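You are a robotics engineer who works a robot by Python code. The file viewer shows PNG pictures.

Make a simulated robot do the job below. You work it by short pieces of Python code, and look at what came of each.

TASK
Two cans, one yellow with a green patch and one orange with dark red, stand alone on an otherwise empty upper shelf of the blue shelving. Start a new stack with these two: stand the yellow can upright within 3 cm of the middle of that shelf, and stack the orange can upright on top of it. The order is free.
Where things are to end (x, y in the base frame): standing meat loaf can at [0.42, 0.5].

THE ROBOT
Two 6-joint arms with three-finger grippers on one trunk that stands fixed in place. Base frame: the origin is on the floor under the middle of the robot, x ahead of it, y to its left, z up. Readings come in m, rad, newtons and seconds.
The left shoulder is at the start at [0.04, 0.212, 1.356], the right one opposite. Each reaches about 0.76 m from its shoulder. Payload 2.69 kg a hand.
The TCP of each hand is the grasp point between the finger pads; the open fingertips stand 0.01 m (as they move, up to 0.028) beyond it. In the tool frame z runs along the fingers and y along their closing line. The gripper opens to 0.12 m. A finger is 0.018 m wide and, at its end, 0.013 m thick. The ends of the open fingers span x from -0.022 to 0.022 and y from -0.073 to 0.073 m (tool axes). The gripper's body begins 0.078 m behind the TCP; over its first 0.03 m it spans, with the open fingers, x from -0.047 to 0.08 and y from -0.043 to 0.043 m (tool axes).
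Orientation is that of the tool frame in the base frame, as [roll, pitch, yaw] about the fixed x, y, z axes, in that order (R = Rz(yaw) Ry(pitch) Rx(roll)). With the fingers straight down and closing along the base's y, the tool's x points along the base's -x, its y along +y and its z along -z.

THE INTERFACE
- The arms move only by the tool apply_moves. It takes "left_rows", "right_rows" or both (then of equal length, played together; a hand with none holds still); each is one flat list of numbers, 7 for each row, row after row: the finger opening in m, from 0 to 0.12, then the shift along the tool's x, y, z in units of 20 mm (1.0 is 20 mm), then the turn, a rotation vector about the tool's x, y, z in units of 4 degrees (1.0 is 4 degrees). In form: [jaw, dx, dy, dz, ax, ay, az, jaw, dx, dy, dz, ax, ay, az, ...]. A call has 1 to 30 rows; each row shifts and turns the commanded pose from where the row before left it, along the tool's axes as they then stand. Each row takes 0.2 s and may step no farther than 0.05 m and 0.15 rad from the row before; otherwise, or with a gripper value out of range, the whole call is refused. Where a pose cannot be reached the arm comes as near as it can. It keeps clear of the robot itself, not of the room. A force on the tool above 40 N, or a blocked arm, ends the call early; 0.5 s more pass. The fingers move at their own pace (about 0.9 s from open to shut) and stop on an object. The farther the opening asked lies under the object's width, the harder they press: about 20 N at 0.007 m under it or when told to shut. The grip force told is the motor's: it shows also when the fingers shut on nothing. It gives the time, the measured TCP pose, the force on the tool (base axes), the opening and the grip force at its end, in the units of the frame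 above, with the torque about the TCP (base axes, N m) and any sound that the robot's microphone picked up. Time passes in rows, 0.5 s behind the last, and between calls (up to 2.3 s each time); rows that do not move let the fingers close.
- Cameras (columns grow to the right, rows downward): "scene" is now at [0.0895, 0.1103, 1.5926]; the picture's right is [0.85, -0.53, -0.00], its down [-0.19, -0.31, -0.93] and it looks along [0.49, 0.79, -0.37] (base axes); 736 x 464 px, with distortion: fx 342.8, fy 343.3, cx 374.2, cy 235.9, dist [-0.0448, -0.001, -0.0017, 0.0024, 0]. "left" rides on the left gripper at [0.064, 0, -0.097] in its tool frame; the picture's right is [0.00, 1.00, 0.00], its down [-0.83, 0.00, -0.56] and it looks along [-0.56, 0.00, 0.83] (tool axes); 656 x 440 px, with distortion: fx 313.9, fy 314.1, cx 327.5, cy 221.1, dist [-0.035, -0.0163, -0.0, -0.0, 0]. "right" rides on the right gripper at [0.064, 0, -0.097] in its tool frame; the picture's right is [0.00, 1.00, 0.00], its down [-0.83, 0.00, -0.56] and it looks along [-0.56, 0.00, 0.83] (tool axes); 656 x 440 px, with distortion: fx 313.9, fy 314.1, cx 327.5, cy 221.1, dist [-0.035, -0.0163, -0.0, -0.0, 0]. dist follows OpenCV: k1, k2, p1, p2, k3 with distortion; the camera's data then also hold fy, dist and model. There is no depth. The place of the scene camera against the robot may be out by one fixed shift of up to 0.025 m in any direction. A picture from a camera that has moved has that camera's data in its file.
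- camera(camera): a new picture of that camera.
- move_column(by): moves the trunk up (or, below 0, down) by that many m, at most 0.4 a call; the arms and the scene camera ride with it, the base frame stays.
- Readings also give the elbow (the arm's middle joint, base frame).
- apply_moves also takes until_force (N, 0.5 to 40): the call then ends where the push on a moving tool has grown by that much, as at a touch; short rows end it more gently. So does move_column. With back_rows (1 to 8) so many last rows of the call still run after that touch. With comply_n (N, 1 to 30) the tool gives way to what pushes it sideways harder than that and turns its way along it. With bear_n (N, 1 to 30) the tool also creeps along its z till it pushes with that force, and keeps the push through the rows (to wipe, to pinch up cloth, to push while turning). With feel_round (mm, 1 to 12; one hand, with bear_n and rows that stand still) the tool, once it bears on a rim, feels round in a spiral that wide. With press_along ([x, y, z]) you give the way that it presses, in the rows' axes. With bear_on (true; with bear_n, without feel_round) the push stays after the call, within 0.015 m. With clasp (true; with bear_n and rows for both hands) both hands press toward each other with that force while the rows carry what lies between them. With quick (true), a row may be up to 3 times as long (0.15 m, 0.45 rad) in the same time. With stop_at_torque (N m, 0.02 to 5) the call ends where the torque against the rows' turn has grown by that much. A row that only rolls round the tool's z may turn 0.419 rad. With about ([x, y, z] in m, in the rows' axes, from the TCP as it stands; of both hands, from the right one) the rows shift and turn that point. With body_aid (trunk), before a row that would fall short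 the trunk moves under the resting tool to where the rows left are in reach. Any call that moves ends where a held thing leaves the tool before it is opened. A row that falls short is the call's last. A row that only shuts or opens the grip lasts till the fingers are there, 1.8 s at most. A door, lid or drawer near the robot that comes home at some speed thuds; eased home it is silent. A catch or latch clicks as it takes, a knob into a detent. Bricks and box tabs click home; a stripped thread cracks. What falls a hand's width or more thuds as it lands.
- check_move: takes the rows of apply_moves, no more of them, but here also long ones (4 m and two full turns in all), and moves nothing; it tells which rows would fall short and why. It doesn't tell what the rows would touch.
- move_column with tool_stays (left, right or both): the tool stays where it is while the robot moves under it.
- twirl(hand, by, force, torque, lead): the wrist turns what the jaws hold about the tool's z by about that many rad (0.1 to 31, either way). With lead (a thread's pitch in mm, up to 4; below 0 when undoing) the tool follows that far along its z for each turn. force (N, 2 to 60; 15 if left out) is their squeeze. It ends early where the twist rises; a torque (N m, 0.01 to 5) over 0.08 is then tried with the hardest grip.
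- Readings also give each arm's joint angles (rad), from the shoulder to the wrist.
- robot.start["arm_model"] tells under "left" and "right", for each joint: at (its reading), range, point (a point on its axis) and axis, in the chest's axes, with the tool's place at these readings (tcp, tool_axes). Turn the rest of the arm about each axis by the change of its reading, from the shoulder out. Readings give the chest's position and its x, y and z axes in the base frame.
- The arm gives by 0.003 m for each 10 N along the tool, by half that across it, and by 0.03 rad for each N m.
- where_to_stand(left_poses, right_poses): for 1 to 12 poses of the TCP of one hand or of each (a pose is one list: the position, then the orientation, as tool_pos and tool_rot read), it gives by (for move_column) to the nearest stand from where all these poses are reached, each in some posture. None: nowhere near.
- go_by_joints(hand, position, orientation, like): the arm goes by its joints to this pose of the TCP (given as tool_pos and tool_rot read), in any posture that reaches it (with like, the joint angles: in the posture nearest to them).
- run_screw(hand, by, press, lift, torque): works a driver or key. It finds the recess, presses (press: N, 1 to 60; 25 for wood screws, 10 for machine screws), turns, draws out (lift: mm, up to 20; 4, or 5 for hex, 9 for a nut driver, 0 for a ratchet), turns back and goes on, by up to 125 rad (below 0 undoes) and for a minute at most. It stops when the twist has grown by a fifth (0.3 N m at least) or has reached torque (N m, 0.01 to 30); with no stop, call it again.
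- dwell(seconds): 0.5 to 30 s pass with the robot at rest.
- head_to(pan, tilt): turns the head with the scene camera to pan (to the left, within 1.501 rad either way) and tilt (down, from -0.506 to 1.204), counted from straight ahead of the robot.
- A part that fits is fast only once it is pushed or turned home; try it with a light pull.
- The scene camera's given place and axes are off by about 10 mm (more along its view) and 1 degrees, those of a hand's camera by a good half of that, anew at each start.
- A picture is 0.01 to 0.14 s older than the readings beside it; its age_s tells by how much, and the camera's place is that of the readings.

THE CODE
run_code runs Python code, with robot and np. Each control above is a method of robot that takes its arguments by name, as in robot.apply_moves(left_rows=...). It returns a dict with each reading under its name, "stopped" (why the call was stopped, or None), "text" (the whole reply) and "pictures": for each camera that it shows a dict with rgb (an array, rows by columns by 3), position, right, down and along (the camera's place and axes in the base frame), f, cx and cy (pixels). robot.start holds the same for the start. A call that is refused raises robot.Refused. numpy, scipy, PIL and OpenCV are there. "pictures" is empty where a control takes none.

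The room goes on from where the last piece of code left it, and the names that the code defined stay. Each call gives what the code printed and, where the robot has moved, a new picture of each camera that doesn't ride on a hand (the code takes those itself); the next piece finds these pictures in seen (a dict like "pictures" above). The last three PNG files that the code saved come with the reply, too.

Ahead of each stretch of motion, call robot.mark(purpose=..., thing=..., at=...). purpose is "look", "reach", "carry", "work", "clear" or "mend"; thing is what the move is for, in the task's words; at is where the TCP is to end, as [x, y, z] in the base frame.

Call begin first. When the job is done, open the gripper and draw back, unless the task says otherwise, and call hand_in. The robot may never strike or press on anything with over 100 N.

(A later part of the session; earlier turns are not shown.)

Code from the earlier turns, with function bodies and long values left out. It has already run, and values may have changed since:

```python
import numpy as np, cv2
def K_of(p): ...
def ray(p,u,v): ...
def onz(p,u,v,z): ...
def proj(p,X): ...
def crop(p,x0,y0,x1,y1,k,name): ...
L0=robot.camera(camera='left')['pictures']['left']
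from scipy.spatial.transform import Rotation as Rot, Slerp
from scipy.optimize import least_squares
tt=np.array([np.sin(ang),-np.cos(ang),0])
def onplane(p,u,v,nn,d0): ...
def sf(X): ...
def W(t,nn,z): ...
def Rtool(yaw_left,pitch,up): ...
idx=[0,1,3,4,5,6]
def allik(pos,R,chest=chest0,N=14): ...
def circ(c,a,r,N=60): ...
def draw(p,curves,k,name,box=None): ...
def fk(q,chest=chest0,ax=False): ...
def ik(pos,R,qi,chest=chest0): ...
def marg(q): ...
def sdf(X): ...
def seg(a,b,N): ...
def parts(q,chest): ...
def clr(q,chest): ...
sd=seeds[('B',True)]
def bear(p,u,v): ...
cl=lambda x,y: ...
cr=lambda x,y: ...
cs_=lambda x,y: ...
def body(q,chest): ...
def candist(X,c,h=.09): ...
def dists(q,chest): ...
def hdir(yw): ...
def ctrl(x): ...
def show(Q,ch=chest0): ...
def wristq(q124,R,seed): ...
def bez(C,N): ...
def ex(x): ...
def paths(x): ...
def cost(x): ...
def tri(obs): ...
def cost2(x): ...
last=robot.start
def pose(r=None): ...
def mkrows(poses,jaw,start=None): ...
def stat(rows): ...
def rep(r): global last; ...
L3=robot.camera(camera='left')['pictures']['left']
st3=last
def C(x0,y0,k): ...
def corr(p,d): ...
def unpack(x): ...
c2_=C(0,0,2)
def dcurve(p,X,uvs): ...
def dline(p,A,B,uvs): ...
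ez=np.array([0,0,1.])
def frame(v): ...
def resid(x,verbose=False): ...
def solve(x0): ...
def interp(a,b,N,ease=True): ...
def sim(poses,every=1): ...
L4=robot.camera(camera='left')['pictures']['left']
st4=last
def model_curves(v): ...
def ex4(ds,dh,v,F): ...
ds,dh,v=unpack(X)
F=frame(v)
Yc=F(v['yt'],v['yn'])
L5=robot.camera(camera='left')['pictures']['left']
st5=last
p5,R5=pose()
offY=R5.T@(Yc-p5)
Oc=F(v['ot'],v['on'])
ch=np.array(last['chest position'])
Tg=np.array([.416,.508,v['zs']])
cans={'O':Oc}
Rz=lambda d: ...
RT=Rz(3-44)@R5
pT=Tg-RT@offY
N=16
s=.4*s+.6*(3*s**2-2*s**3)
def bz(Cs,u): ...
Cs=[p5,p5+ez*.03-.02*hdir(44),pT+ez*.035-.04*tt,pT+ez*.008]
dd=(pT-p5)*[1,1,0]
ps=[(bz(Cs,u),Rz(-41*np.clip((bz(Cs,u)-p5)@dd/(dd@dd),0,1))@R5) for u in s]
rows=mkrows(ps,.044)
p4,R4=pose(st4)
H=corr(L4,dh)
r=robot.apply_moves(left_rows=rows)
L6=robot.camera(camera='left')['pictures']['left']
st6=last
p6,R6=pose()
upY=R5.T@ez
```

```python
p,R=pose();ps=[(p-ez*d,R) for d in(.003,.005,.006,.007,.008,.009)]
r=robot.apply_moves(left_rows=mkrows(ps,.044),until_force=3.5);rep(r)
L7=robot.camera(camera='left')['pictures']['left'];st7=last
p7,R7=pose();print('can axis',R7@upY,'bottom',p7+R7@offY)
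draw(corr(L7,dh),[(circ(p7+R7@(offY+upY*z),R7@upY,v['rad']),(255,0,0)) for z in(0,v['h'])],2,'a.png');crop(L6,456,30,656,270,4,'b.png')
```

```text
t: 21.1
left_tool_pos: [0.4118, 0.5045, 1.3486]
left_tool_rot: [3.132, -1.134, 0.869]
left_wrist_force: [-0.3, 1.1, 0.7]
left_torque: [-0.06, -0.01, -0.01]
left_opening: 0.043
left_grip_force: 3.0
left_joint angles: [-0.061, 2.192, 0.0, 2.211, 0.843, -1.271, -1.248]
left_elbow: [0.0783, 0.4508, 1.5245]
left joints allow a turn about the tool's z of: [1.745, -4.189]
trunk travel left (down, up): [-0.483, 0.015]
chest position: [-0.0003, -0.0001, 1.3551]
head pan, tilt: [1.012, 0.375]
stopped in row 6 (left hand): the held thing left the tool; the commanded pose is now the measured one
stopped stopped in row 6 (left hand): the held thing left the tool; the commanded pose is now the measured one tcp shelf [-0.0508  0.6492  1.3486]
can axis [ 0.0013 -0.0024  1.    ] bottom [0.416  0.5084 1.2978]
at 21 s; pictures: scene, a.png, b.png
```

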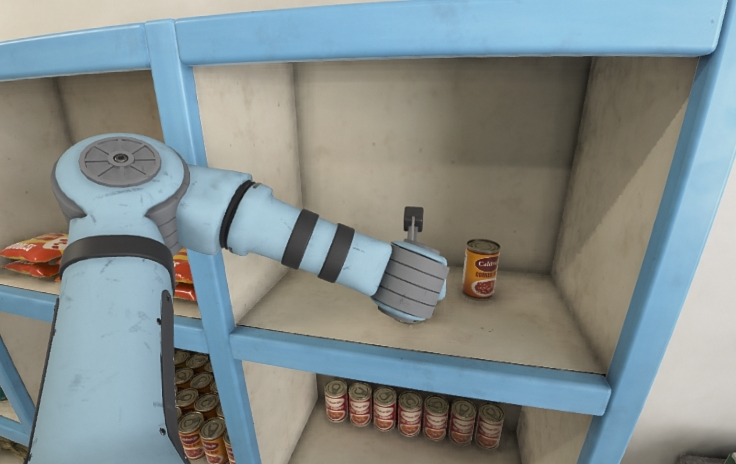

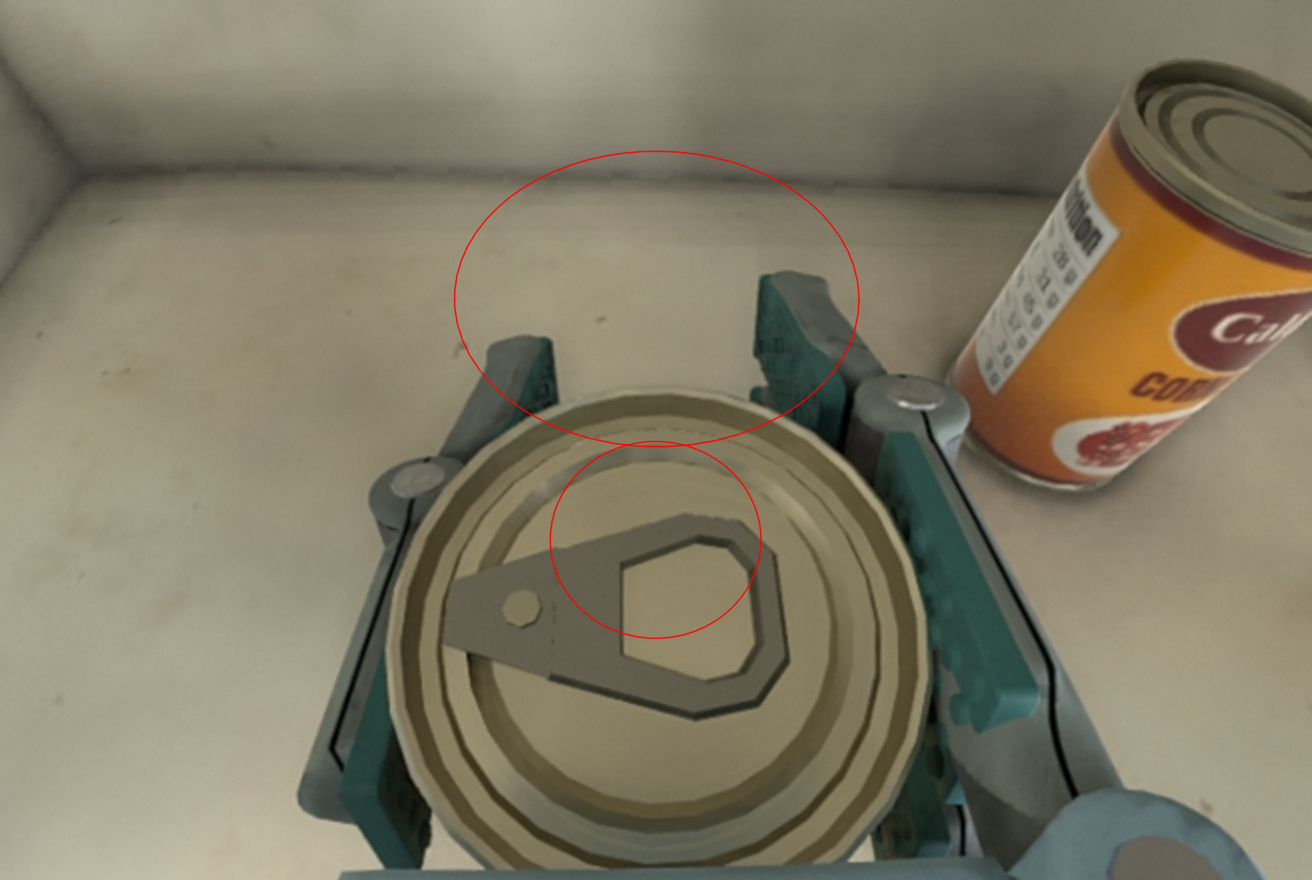

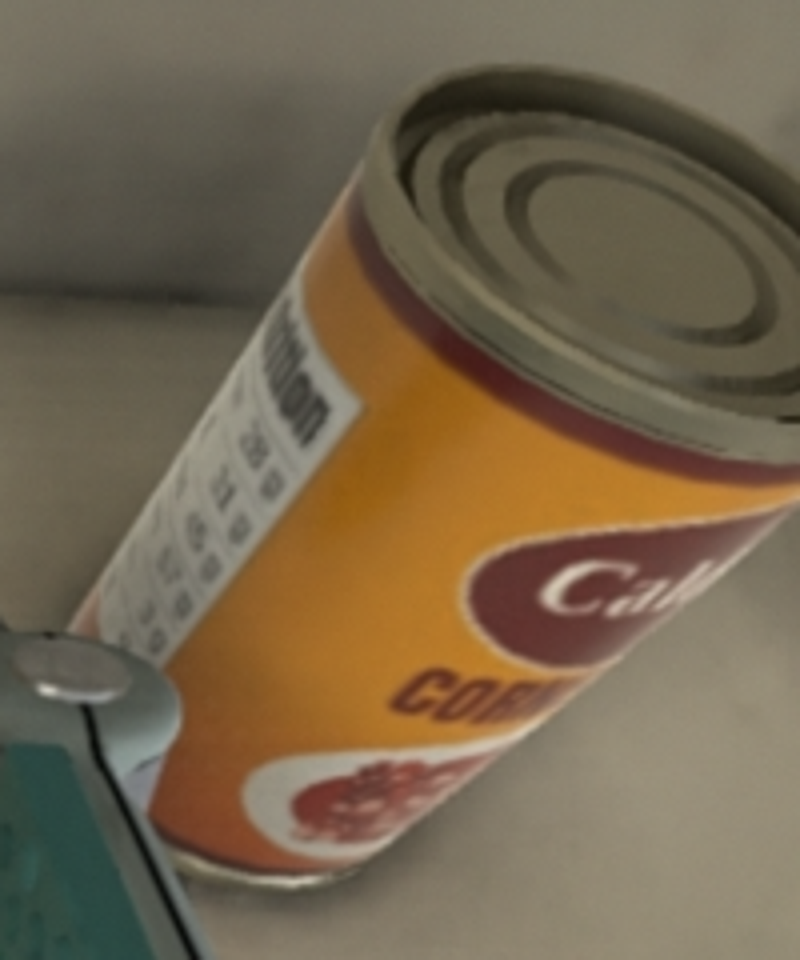

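```python
L7b=robot.camera(camera='left');print(L7b['text']);L7b=L7b['pictures']['left']
crop(L7b,170,170,500,440,4,'b.png')
def fit_rim(H,uv,c0,rad,free=True):
    def f(x):
        a=np.array([x[3],x[4],1.]) if free else ez
        return dcurve(H,circ(x[:3],a,rad,180),uv)
    r=least_squares(f,np.r_[c0,0,0] if free else c0,x_scale=.01);return r.x,np.round(r.fun,1)
H=corr(L7b,dh)
uv=np.array([c2_(*a) for a in((387,640),(655,388),(932,640),(480,868),(848,860),(440,497),(880,490),(405,755),(910,765))])
for fr in(True,False):
    x,e=fit_rim(H,uv,Tg+ez*.088-.04*hdir(3),v['rad'],fr);print(x,e,sf(x[:3]))
```

```text
taken
[ 0.3867  0.4754  1.3848 -0.0256  0.0336] [ 0.4 -1.1 -0.7  0.3  0.9  0.7  1.4 -0.9 -1. ] [-0.0489  0.6108  1.3848]
[0.3869 0.4751 1.3847] [ 0.2 -1.3 -0.3  0.9  0.2 -0.2  2.3 -0.5 -1.3] [-0.0485  0.6108  1.3847]
at 21 s; pictures: b.png
```

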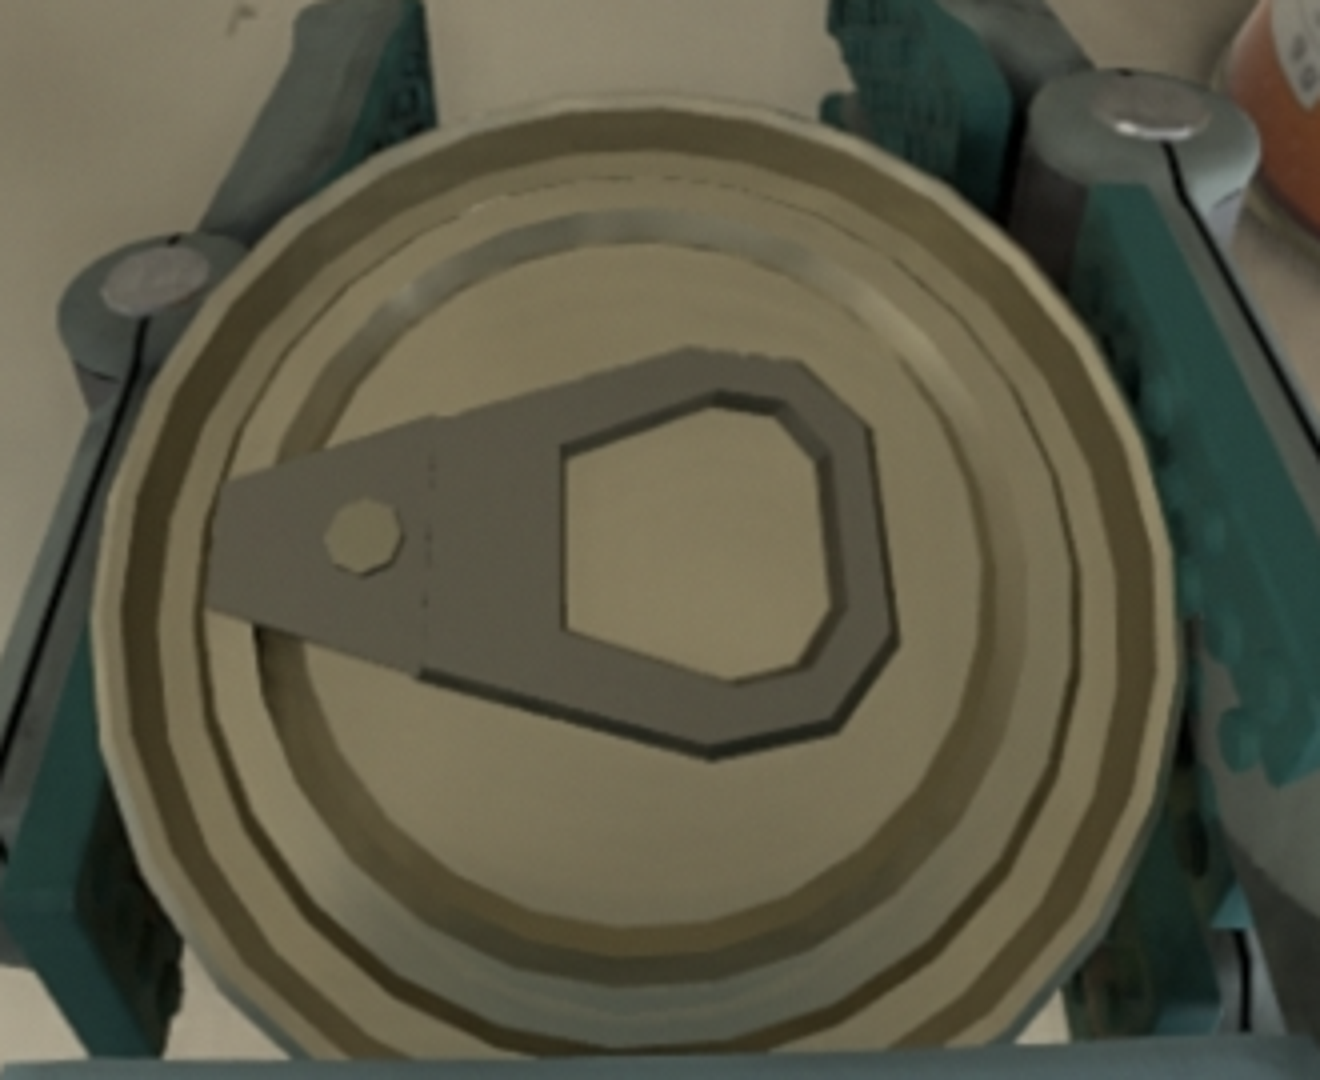

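```python
Yc=np.r_[x[:2],v['zs']];RT=Rtool(3,25,True);g2=Yc+ez*.051-.003*hdir(3)
ps=[pose()]+interp(pose(),(g2,RT),5);sim(ps,2)
robot.mark(purpose='mend',thing='yellow can',at=[float(a) for a in g2])
rows=mkrows(ps,.066);rows[1:7]=[0.]*6
r=robot.apply_moves(left_rows=rows);rep(r);print(g2)
L8=robot.camera(camera='left')['pictures']['left'];st8=last
draw(corr(L8,dh),[(circ(Yc+ez*z,ez,v['rad']),(255,0,0)) for z in(0,v['h'])]+[(circ(Oc+ez*z,ez,v['rad']),(0,255,0)) for z in(0,v['h'])],2,'a.png')
```

```text
0 [-0.051  0.649  1.349] [-0.06  2.19  2.21  0.84 -1.27 -1.26] 0.0 0.31 [0.067 0.076 0.019 0.024 0.22 ]
2 [-0.05   0.634  1.349] [-0.04  2.21  2.27  0.86 -1.31 -1.22] 0.0 0.24 [0.071 0.081 0.019 0.03  0.207]
4 [-0.049  0.614  1.349] [-0.02  2.24  2.35  0.88 -1.34 -1.16] 0.0 0.17 [0.076 0.09  0.019 0.042 0.187]
5 [-0.048  0.608  1.349] [-0.01  2.26  2.37  0.89 -1.35 -1.14] 0.0 0.14 [0.079 0.093 0.019 0.046 0.181]
t: 23.1
left_tool_pos: [0.3853, 0.4715, 1.3488]
left_tool_rot: [3.134, -1.134, 0.867]
left_wrist_force: [0.6, 0.3, -0.1]
left_torque: [-0.03, -0.03, -0.01]
left_opening: 0.0655
left_grip_force: 0.0
left_joint angles: [-0.016, 2.258, 0.0, 2.377, 0.885, -1.349, -1.127]
left_elbow: [0.0715, 0.4368, 1.5444]
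left joints allow a turn about the tool's z of: [1.745, -4.014]
trunk travel left (down, up): [-0.483, 0.015]
chest position: [0.0012, -0.0, 1.3566]
head pan, tilt: [1.012, 0.375]
stopped None tcp shelf [-0.0472  0.6071  1.3488]
[0.385  0.4728 1.3488]
at 23 s; pictures: scene, a.png
```

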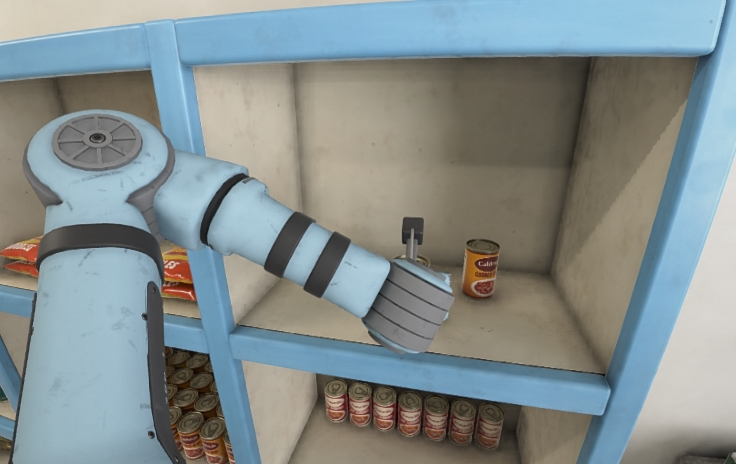

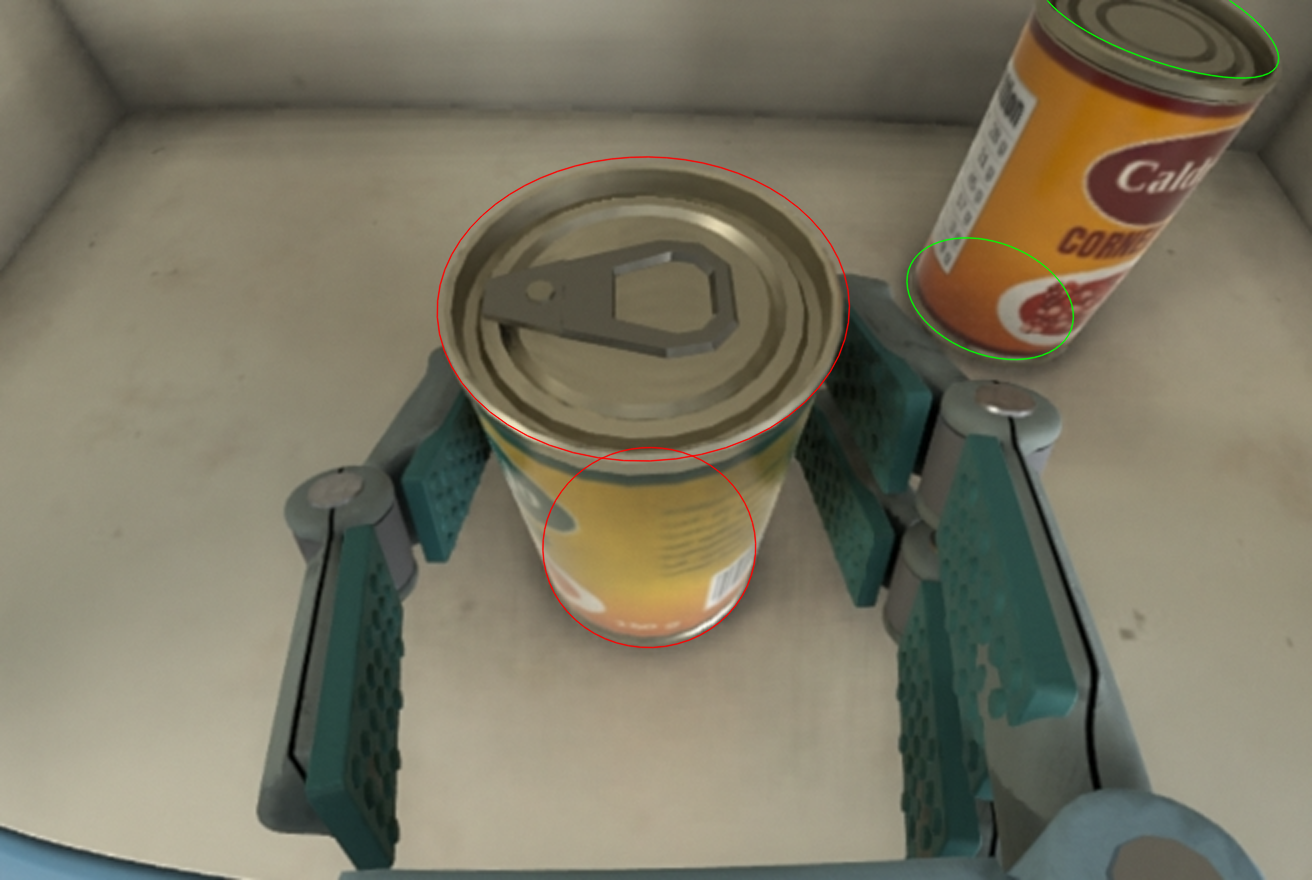

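```python
p,R=pose();pg=p-.001*R[:,1]
robot.mark(purpose='mend',thing='yellow can',at=[float(a) for a in pg+Tg-Yc])
r=robot.apply_moves(left_rows=mkrows([(pg,R),(pg,R)],.047));rep(r)
p9,R9=pose();L9=robot.camera(camera='left')['pictures']['left'];crop(L9,0,0,656,440,1,'a.png')
if .049<r['left_opening']<.056 and r['left_grip_force']>8:
    pe=p9+Tg-Yc
    s=np.linspace(0,1,8)[1:]
    ps=[(bz([p9,p9+ez*.014,pe+ez*.016,pe+ez*.004],u),R9) for u in s]
    r=robot.apply_moves(left_rows=mkrows(ps,.047));rep(r)
    L10=robot.camera(camera='left')['pictures']['left'];crop(L10,0,0,656,440,1,'b.png')
```

```text
t: 23.9
left_tool_pos: [0.3848, 0.473, 1.3486]
left_tool_rot: [3.134, -1.132, 0.867]
left_wrist_force: [0.1, -0.8, -0.3]
left_torque: [0.02, -0.01, -0.01]
left_opening: 0.0513
left_grip_force: 12.3
left_joint angles: [-0.007, 2.248, 0.0, 2.377, 0.887, -1.353, -1.141]
left_elbow: [0.067, 0.4387, 1.5399]
left joints allow a turn about the tool's z of: [1.745, -4.014]
trunk travel left (down, up): [-0.483, 0.015]
chest position: [0.0013, -0.0007, 1.3555]
head pan, tilt: [1.012, 0.375]
stopped None tcp shelf [-0.0486  0.6078  1.3486]
t: 25.7
left_tool_pos: [0.4147, 0.5069, 1.3516]
left_tool_rot: [3.134, -1.134, 0.866]
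left_wrist_force: [-0.3, 0.6, -1.5]
left_torque: [-0.02, -0.04, -0.01]
left_opening: 0.0513
left_grip_force: 11.6
left_joint angles: [-0.058, 2.197, 0.0, 2.194, 0.853, -1.257, -1.264]
left_elbow: [0.0781, 0.4496, 1.5249]
left joints allow a turn about the tool's z of: [1.745, -4.189]
trunk travel left (down, up): [-0.483, 0.015]
chest position: [0.0013, -0.0007, 1.3554]
head pan, tilt: [1.012, 0.375]
stopped None tcp shelf [-0.0504  0.653   1.3516]
at 26 s; pictures: scene, a.png, b.png
```

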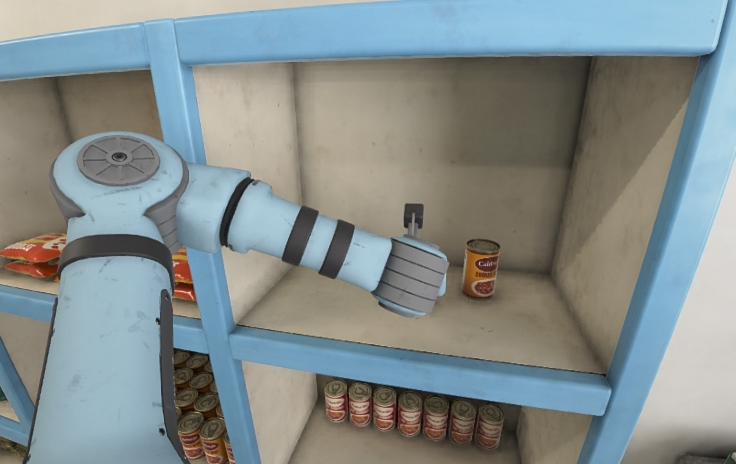

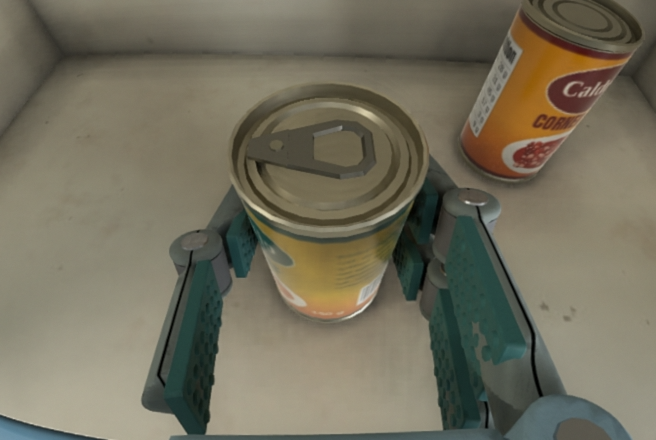

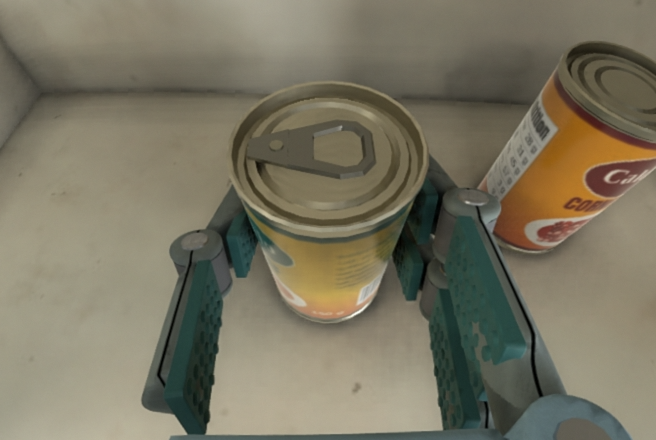

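```python
p,R=pose();ps=[(p-ez*d,R) for d in(.0015,.0026,.0033,.0033,.0033)]
robot.mark(purpose='carry',thing='yellow can',at=[float(a) for a in ps[-1][0]])
r=robot.apply_moves(left_rows=mkrows(ps,.047));rep(r)
L11=robot.camera(camera='left')['pictures']['left'];st11=last;crop(L11,0,0,656,440,2,'b.png')
```

```text
t: 26.8
left_tool_pos: [0.4148, 0.5066, 1.3512]
left_tool_rot: [3.133, -1.133, 0.87]
left_wrist_force: [-0.3, 0.5, -2.1]
left_mean force: [0.37, -0.22, -1.71]
left_torque: [0.0, 0.0, -0.02]
left_opening: 0.0513
left_grip_force: 11.8
left_joint angles: [-0.063, 2.196, 0.0, 2.197, 0.848, -1.26, -1.257]
left_elbow: [0.0748, 0.4503, 1.5271]
left joints allow a turn about the tool's z of: [1.745, -4.189]
trunk travel left (down, up): [-0.483, 0.015]
chest position: [0.0012, -0.0008, 1.3555]
head pan, tilt: [1.012, 0.375]
stopped None tcp shelf [-0.0501  0.6528  1.3512]
at 27 s; pictures: scene, b.png
```

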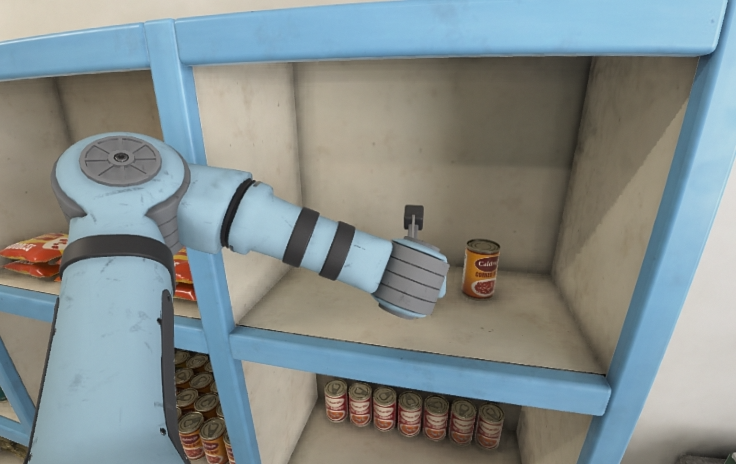

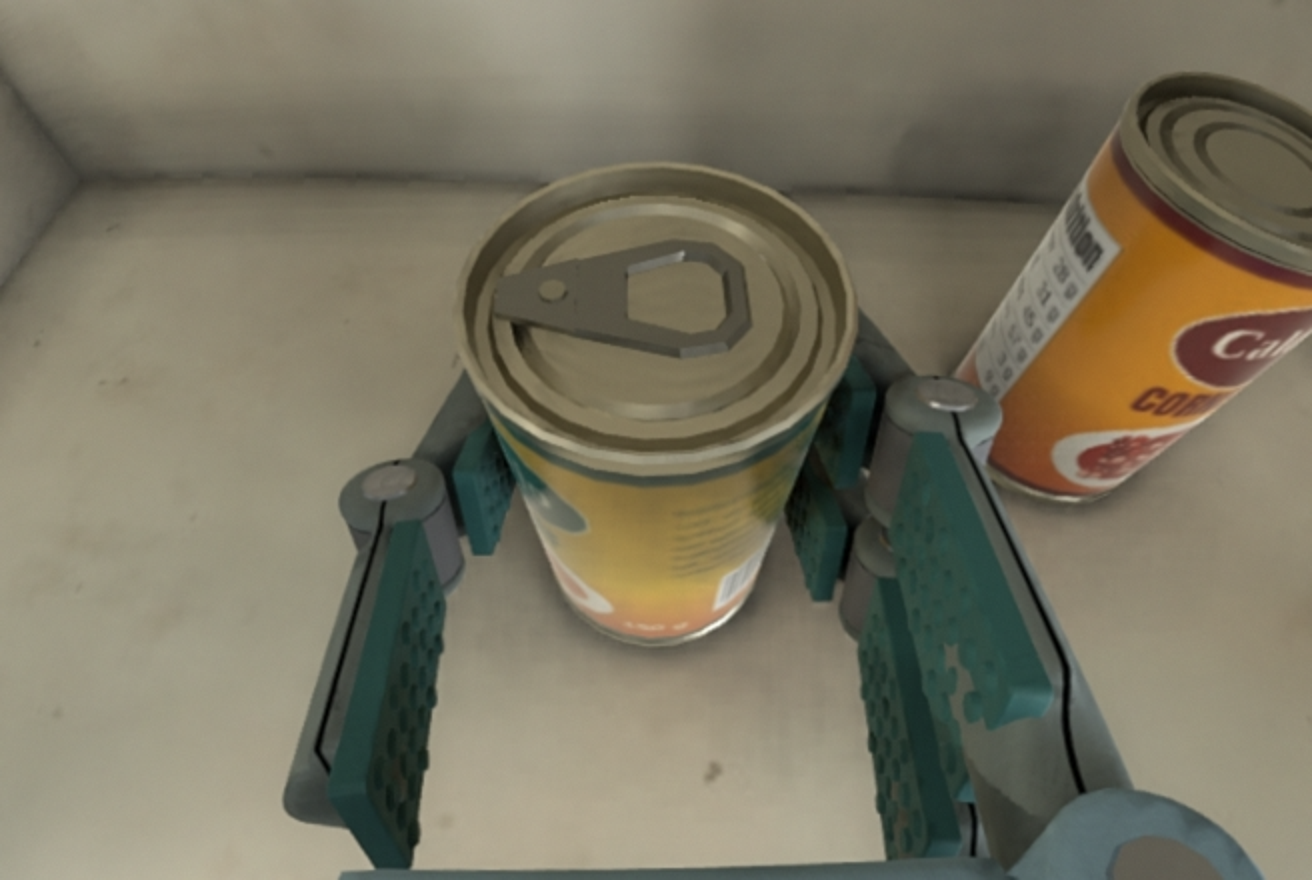

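```python
p,R=pose();ps=[(p-ez*d,R) for d in(.0012,.0023,.0023,.0023,.0023)]
r=robot.apply_moves(left_rows=mkrows(ps,.047));rep(r)
L11=robot.camera(camera='left')['pictures']['left'];st11=last;crop(L11,0,0,656,440,2,'b.png')
```

```text
t: 27.9
left_tool_pos: [0.4138, 0.5074, 1.3487]
left_tool_rot: [3.131, -1.133, 0.871]
left_wrist_force: [-0.4, 0.1, -0.4]
left_mean force: [-0.35, -0.12, -0.99]
left_torque: [-0.02, -0.01, 0.01]
left_opening: 0.0513
left_grip_force: 11.9
left_joint angles: [-0.066, 2.189, 0.0, 2.199, 0.84, -1.264, -1.255]
left_elbow: [0.0774, 0.449, 1.5261]
left joints allow a turn about the tool's z of: [1.745, -4.189]
trunk travel left (down, up): [-0.483, 0.015]
chest position: [0.0009, -0.001, 1.3555]
head pan, tilt: [1.012, 0.375]
stopped None tcp shelf [-0.0514  0.6527  1.3487]
at 28 s; pictures: scene, b.png
```

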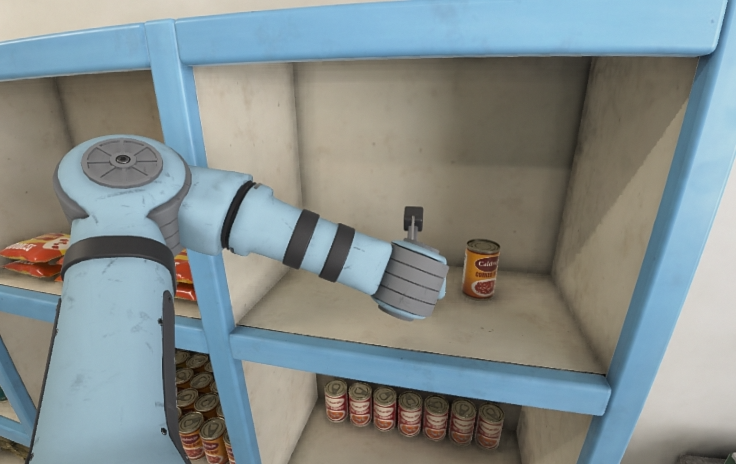

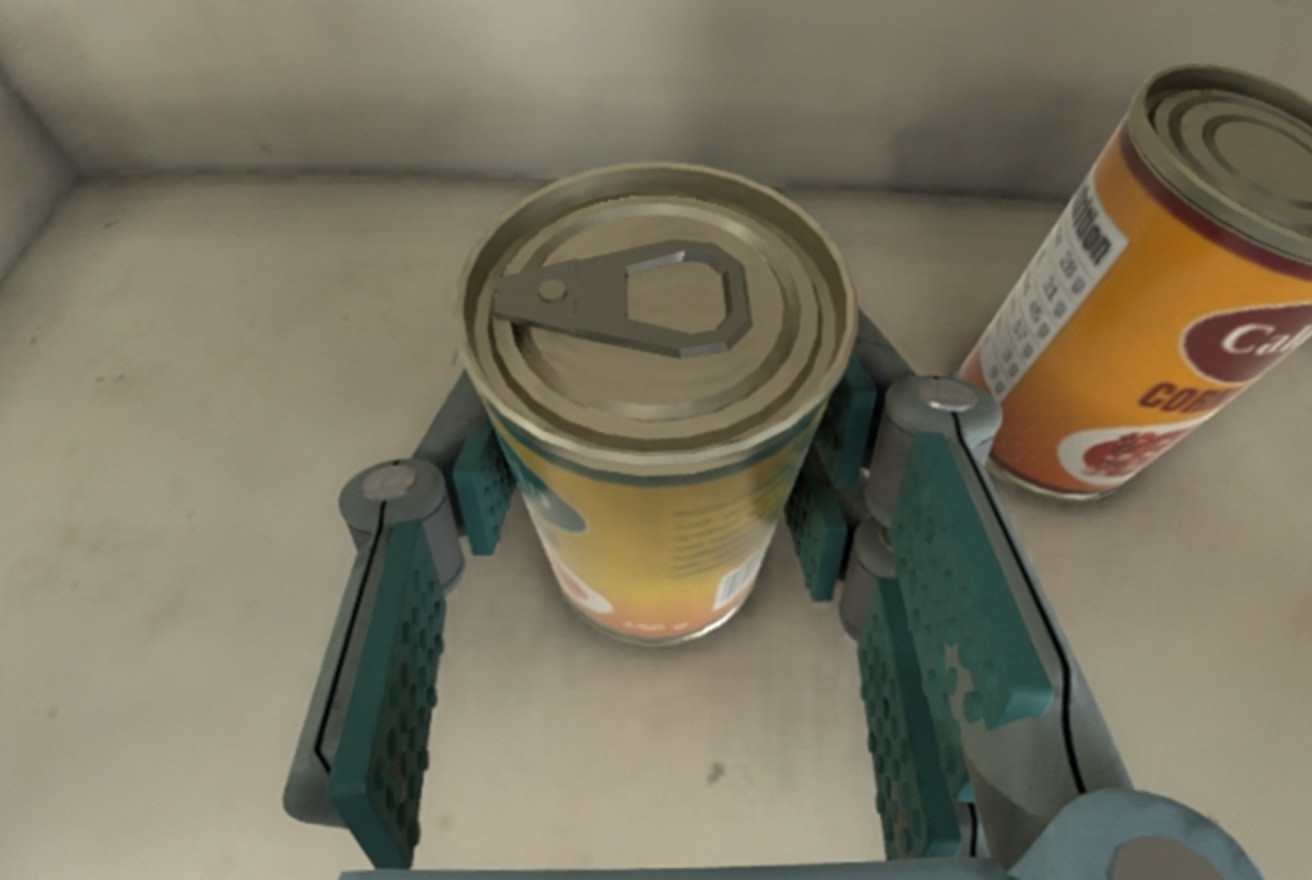

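```python
p11,R11=pose();H=corr(L11,dh)
x,e=fit_rim(H,np.array([c2_(*a) for a in((458,310),(658,162),(859,305),(660,456))]),Tg+ez*.088,v['rad'],False);print(x,e)
Yc=np.r_[x[:2],v['zs']]
H=corr(L6,dh);cO_=C(456,30,4)
def fO(x):
    c=np.r_[x,v['zs']]
    return np.r_[dcurve(H,circ(c+ez*v['h'],ez,v['rad'],120),np.array([cO_(378,130),cO_(500,63),cO_(700,112),cO_(795,172)])),dcurve(H,circ(c,ez,v['rad']-.0005,120),np.array([cO_(170,865),cO_(280,890),cO_(355,872)]))]
r=least_squares(fO,Oc[:2],x_scale=.01);print(Oc,r.x,r.fun.round(1));Oc=np.r_[(r.x*2+Oc[:2])/3,v['zs']]
def gpts(j):
    h=j/2;L=[]
    for sgn,xs in((-1,(-.009,.009)),(1,(-.022,0,.022))):
        for x_ in xs:
            L+=[[x_,sgn*y,z] for y,z in((h,.025),(h+.007,.025),(h+.013,.024),(h,.012),(h,0),(h,-.02),(h+.013,.01),(h+.014,-.01),(h+.02,-.028),(h/2+.032,-.05),(.045,-.07))]
    L+=[[x_,y,z] for x_ in(-.047,0,.03) for y in(-.043,0,.043) for z in(-.078,-.095,-.11,-.13)]
    return np.array(L)
def gclr(p,R,j,cs):
    Xg=p+gpts(j)@R.T;return [round(float(candist(Xg,c,h).min()),4) for c,h in cs]+[round(Xg[:,2].min()-v['zs'],3)]
yO=-14;RO=Rtool(yO,20,True);gO=Oc+ez*.051-.003*hdir(yO)
from scipy.interpolate import PchipInterpolator
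kp=np.array([np.r_[sf(p11),3,25],np.r_[sf(p11-.04*hdir(3)+ez*.003),3,25],np.r_[sf(p11-.064*hdir(3)+ez*.008+.012*tt),-.5,25],np.r_[-.005,.586,1.358,-8,24],np.r_[.028,.605,1.356,-13,22],np.r_[sf(gO-.047*hdir(yO)+ez*.002),yO,20]])
u=np.r_[0,np.cumsum(np.linalg.norm(np.diff(kp[:,:3],axis=0),axis=1))];f=PchipInterpolator(u/u[-1],kp)
s=np.linspace(0,1,17)[1:];s=.6*s+.4*(3*s**2-2*s**3)
ps=[(W(*f(a)[:3]),Rtool(f(a)[3],f(a)[4],True)) for a in s]
allp=ps+interp(ps[-1],(gO,RO),4)
sim(allp)
for p,R in allp: print(gclr(p,R,.067,[(Yc,.089),(Oc,.089)]))
rows=[.067,0,0,0,0,0,0]+mkrows(ps,.067);stat(rows);print(robot.check_move(left_rows=rows)['text'])
```

```text
[0.4177 0.5087 1.3849] [ 0.3 -0.4  0.3 -0.3]
[0.5251 0.4647 1.2978] [0.523  0.4621] [ 0.7  0.3  0.5  0.4 -0.   0.   1.1]
0 [-0.051  0.645  1.349] [-0.04  2.18  2.23  0.84 -1.29 -1.26] 0.0 0.28 [0.067 0.076 0.019 0.026 0.217]
1 [-0.051  0.635  1.349] [-0.02  2.18  2.27  0.85 -1.32 -1.24] 0.0 0.25 [0.069 0.079 0.02  0.03  0.208]
2 [-0.05   0.625  1.35 ] [-0.01  2.2   2.31  0.87 -1.34 -1.22] 0.0 0.21 [0.072 0.083 0.021 0.036 0.198]
3 [-0.049  0.614  1.352] [ 0.    2.23  2.35  0.89 -1.35 -1.18] 0.0 0.17 [0.076 0.089 0.022 0.043 0.187]
4 [-0.046  0.601  1.354] [ 0.02  2.26  2.39  0.91 -1.34 -1.15] 0.0 0.12 [0.083 0.097 0.024 0.051 0.174]
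5 [-0.038  0.59   1.356] [ 0.04  2.3   2.43  0.92 -1.32 -1.13] 0.0 0.08 [0.09  0.105 0.027 0.057 0.163]
6 [-0.027  0.587  1.357] [ 0.03  2.32  2.44  0.9  -1.27 -1.13] 0.0 0.08 [0.093 0.108 0.028 0.058 0.16 ]
7 [-0.012  0.586  1.358] [ 0.02  2.34  2.44  0.86 -1.21 -1.12] 0.0 0.07 [0.095 0.11  0.028 0.059 0.159]
8 [0.002 0.587 1.358] [-0.01  2.37  2.43  0.82 -1.16 -1.09] 0.0 0.08 [0.098 0.108 0.028 0.06  0.161]
9 [0.015 0.593 1.357] [-0.05  2.39  2.41  0.77 -1.11 -1.06] 0.0 0.11 [0.099 0.105 0.028 0.057 0.167]
10 [0.025 0.602 1.356] [-0.1   2.41  2.37  0.73 -1.07 -1.03] 0.0 0.14 [0.1   0.1   0.027 0.052 0.176]
11 [0.032 0.611 1.355] [-0.14  2.43  2.33  0.69 -1.05 -1.  ] 0.0 0.13 [0.102 0.097 0.026 0.047 0.182]
12 [0.038 0.62  1.354] [-0.18  2.44  2.3   0.66 -1.02 -0.98] 0.0 0.12 [0.1   0.093 0.025 0.042 0.189]
13 [0.042 0.63  1.353] [-0.21  2.45  2.26  0.64 -1.   -0.97] 0.0 0.12 [0.097 0.09  0.024 0.035 0.196]
14 [0.045 0.639 1.352] [-0.24  2.45  2.22  0.62 -0.98 -0.96] 0.0 0.12 [0.096 0.088 0.023 0.029 0.203]
15 [0.047 0.648 1.351] [-0.26  2.44  2.19  0.6  -0.97 -0.96] 0.0 0.12 [0.094 0.087 0.022 0.025 0.21 ]
16 [0.049 0.657 1.35 ] [-0.28  2.45  2.14  0.6  -0.94 -0.96] 0.0 0.12 [0.092 0.084 0.022 0.021 0.217]
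17 [0.052 0.671 1.35 ] [-0.32  2.46  2.08  0.6  -0.89 -0.97] 0.0 0.11 [0.09  0.081 0.021 0.018 0.227]
18 [0.056 0.684 1.349] [-0.35  2.47  2.02  0.59 -0.85 -0.96] 0.0 0.1 [0.087 0.078 0.02  0.018 0.236]
19 [0.058 0.694 1.349] [-0.38  2.47  1.97  0.59 -0.82 -0.96] 0.0 0.09 [0.086 0.077 0.02  0.019 0.243]
[0.0031, 0.0399, np.float64(0.021)]
[0.0029, 0.0428, np.float64(0.021)]
[0.0029, 0.047, np.float64(0.022)]
[0.0051, 0.0524, np.float64(0.023)]
[0.0145, 0.0586, np.float64(0.025)]
[0.0179, 0.0629, np.float64(0.028)]
[0.0142, 0.061, np.float64(0.029)]
[0.0113, 0.0595, np.float64(0.03)]
[0.0099, 0.0575, np.float64(0.03)]
[0.0092, 0.051, np.float64(0.029)]
[0.0119, 0.0435, np.float64(0.029)]
[0.0156, 0.0366, np.float64(0.028)]
[0.0192, 0.0294, np.float64(0.027)]
[0.0211, 0.0223, np.float64(0.026)]
[0.0177, 0.0159, np.float64(0.025)]
[0.0146, 0.0105, np.float64(0.024)]
[0.0139, 0.0068, np.float64(0.023)]
[0.0149, 0.0055, np.float64(0.023)]
[0.0187, 0.0055, np.float64(0.022)]
[0.0201, 0.0055, np.float64(0.022)]
17 rows; max step 0.01512609883210966 max turn 0.06537648928632964
every row is in reach
at 28 s; pictures: scene
```

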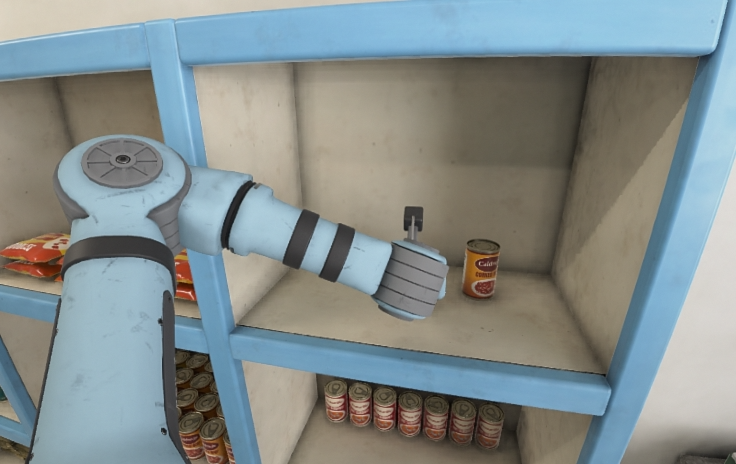

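```python
print([ (pose(st)[1].T@(L['position']-pose(st)[0])).round(4) for st,L in((st5,L5),(st6,L6),(st8,L8),(st11,L11))])
robot.mark(purpose='clear',thing='yellow can',at=[float(a) for a in p11])
r=robot.apply_moves(left_rows=[.07,0,0,0,0,0,0]);print(r['left_opening'],r['stopped'])
rows=mkrows(ps,.07,(p11,R11))
if r['left_opening']>.067:
    robot.mark(purpose='reach',thing='orange can',at=[float(a) for a in gO])
    r=robot.apply_moves(left_rows=rows)
rep(r);print(ps[-1][0])
L12=robot.camera(camera='left')['pictures']['left'];st12=last
draw(corr(L12,dh),[(circ(Yc+ez*z,ez,v['rad']),(255,0,0)) for z in(0,)]+[(circ(Oc+ez*z,ez,v['rad']),(0,255,0)) for z in(0,v['h'])],2,'a.png');crop(L12,240,0,440,250,4,'b.png')
```

```text
[array([ 0.0655,  0.0013, -0.0962]), array([ 0.0652,  0.0003, -0.0964]), array([ 0.0634,  0.0003, -0.0941]), array([ 0.0634,  0.0017, -0.0961])]
0.07 None
t: 32.1
left_tool_pos: [0.4811, 0.434, 1.3487]
left_tool_rot: [-3.132, -1.221, 0.559]
left_wrist_force: [0.5, 0.5, 0.2]
left_torque: [-0.01, -0.05, -0.02]
left_opening: 0.07
left_grip_force: 0.1
left_joint angles: [-0.272, 2.463, 0.0, 2.194, 0.599, -0.976, -0.934]
left_elbow: [0.1309, 0.3983, 1.5672]
left joints allow a turn about the tool's z of: [1.92, -3.84]
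trunk travel left (down, up): [-0.483, 0.015]
chest position: [0.0012, -0.0009, 1.3555]
head pan, tilt: [1.012, 0.375]
stopped None tcp shelf [0.048  0.6462 1.3487]
[0.4815 0.4362 1.3508]
at 32 s; pictures: scene, a.png, b.png
```

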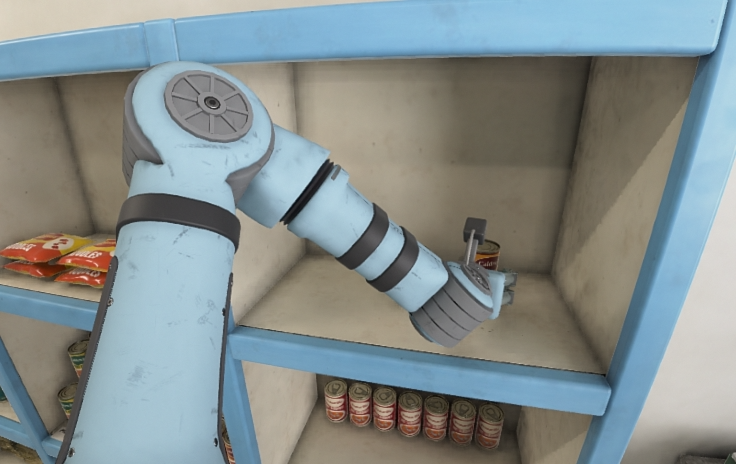

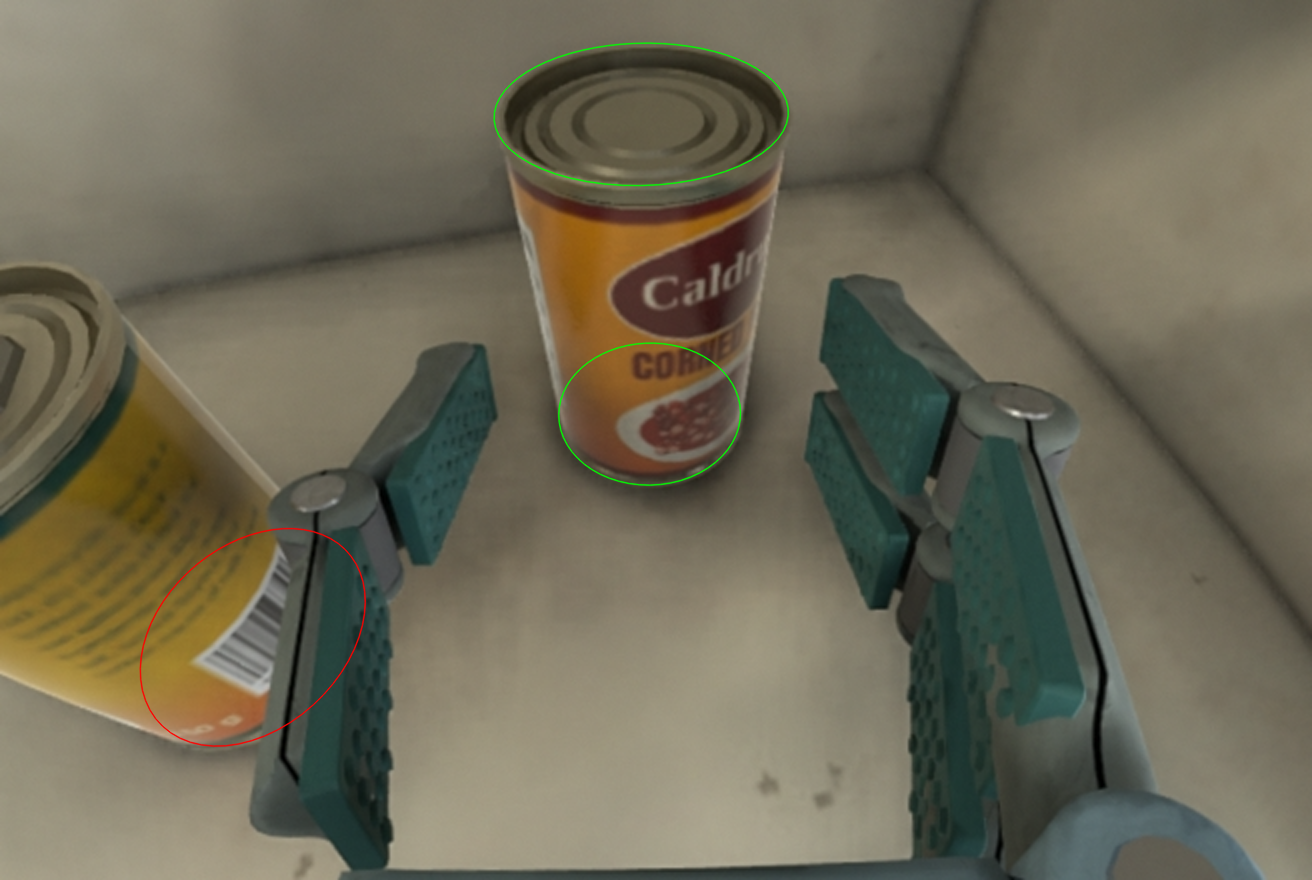

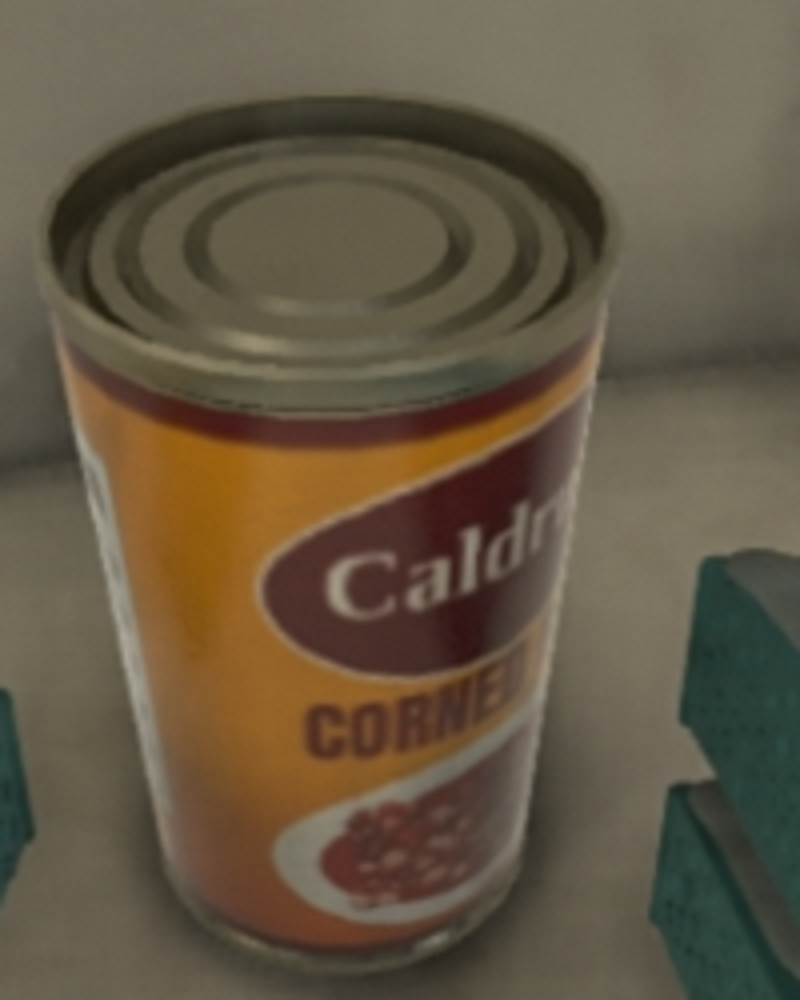

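```python
sts=[(robot.start,L0),(st3,L3),(st4,L4),(st5,L5),(st6,L6),(st7,L7),(st8,L8),(st11,L11),(st12,L12)]
Mc=lambda L:np.stack([L['right'],L['down'],L['along']],1)
coff=np.mean([pose(st)[1].T@(L['position']-pose(st)[0]) for st,L in sts],0)
Rc=Rot.from_matrix([pose(st)[1].T@Mc(L) for st,L in sts]).mean().as_matrix();print(coff)
def cpose(L):
    R=Rot.from_matrix(Mc(L)@Rc.T).as_matrix();return L['position']-R@coff,R
print([cpose(L)[0][2].round(4) for L in(L5,L7,L8,L9,L10,L11,L12)])
c12=C(240,0,4)
x,e=fit_rim(corr(L12,dh),np.array([c12(35,240),c12(345,90),c12(623,235),c12(325,378)]),Oc+ez*.088,v['rad'],False);print(x,e,Oc)
Oc=np.r_[x[:2],v['zs']];gO=Oc+ez*.051-.003*hdir(yO)
st=((cpose(L12)[0]+pose()[0])/2,pose()[1])
ps=interp(st,(gO,RO),6)
r=robot.apply_moves(left_rows=mkrows(ps+[ps[-1]]*2,[.07]*7+[.047],st));rep(r);print(gO)
L13=robot.camera(camera='left')['pictures']['left'];st13=last;print(cpose(L13)[0])
draw(corr(L13,dh),[(circ(Oc+ez*z,ez,v['rad']),(0,255,0)) for z in(0,v['h'])],2,'a.png')
```

```text
[ 0.0639  0.0007 -0.0957]
[np.float64(1.3502), np.float64(1.3482), np.float64(1.3477), np.float64(1.3491), np.float64(1.352), np.float64(1.3485), np.float64(1.3491)]
[0.5237 0.4622 1.3857] [-0.1  0.2 -0.1  0.1] [0.5237 0.4629 1.2978]
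t: 34.7
left_tool_pos: [0.5216, 0.4604, 1.3489]
left_tool_rot: [-3.131, -1.22, 0.548]
left_wrist_force: [-0.7, 0.8, -0.6]
left_mean force: [0.09, 0.16, 0.24]
left_torque: [0.03, -0.05, -0.01]
left_opening: 0.0521
left_grip_force: 11.4
left_joint angles: [-0.382, 2.477, 0.0, 1.974, 0.592, -0.819, -0.962]
left_elbow: [0.1518, 0.3933, 1.5587]
left joints allow a turn about the tool's z of: [1.92, -3.84]
trunk travel left (down, up): [-0.483, 0.015]
chest position: [0.0014, -0.0009, 1.3554]
head pan, tilt: [1.012, 0.375]
stopped None tcp shelf [0.059  0.6932 1.3489]
[0.5211 0.4606 1.3488]
[0.5205 0.4623 1.3484]
at 35 s; pictures: scene, a.png
```

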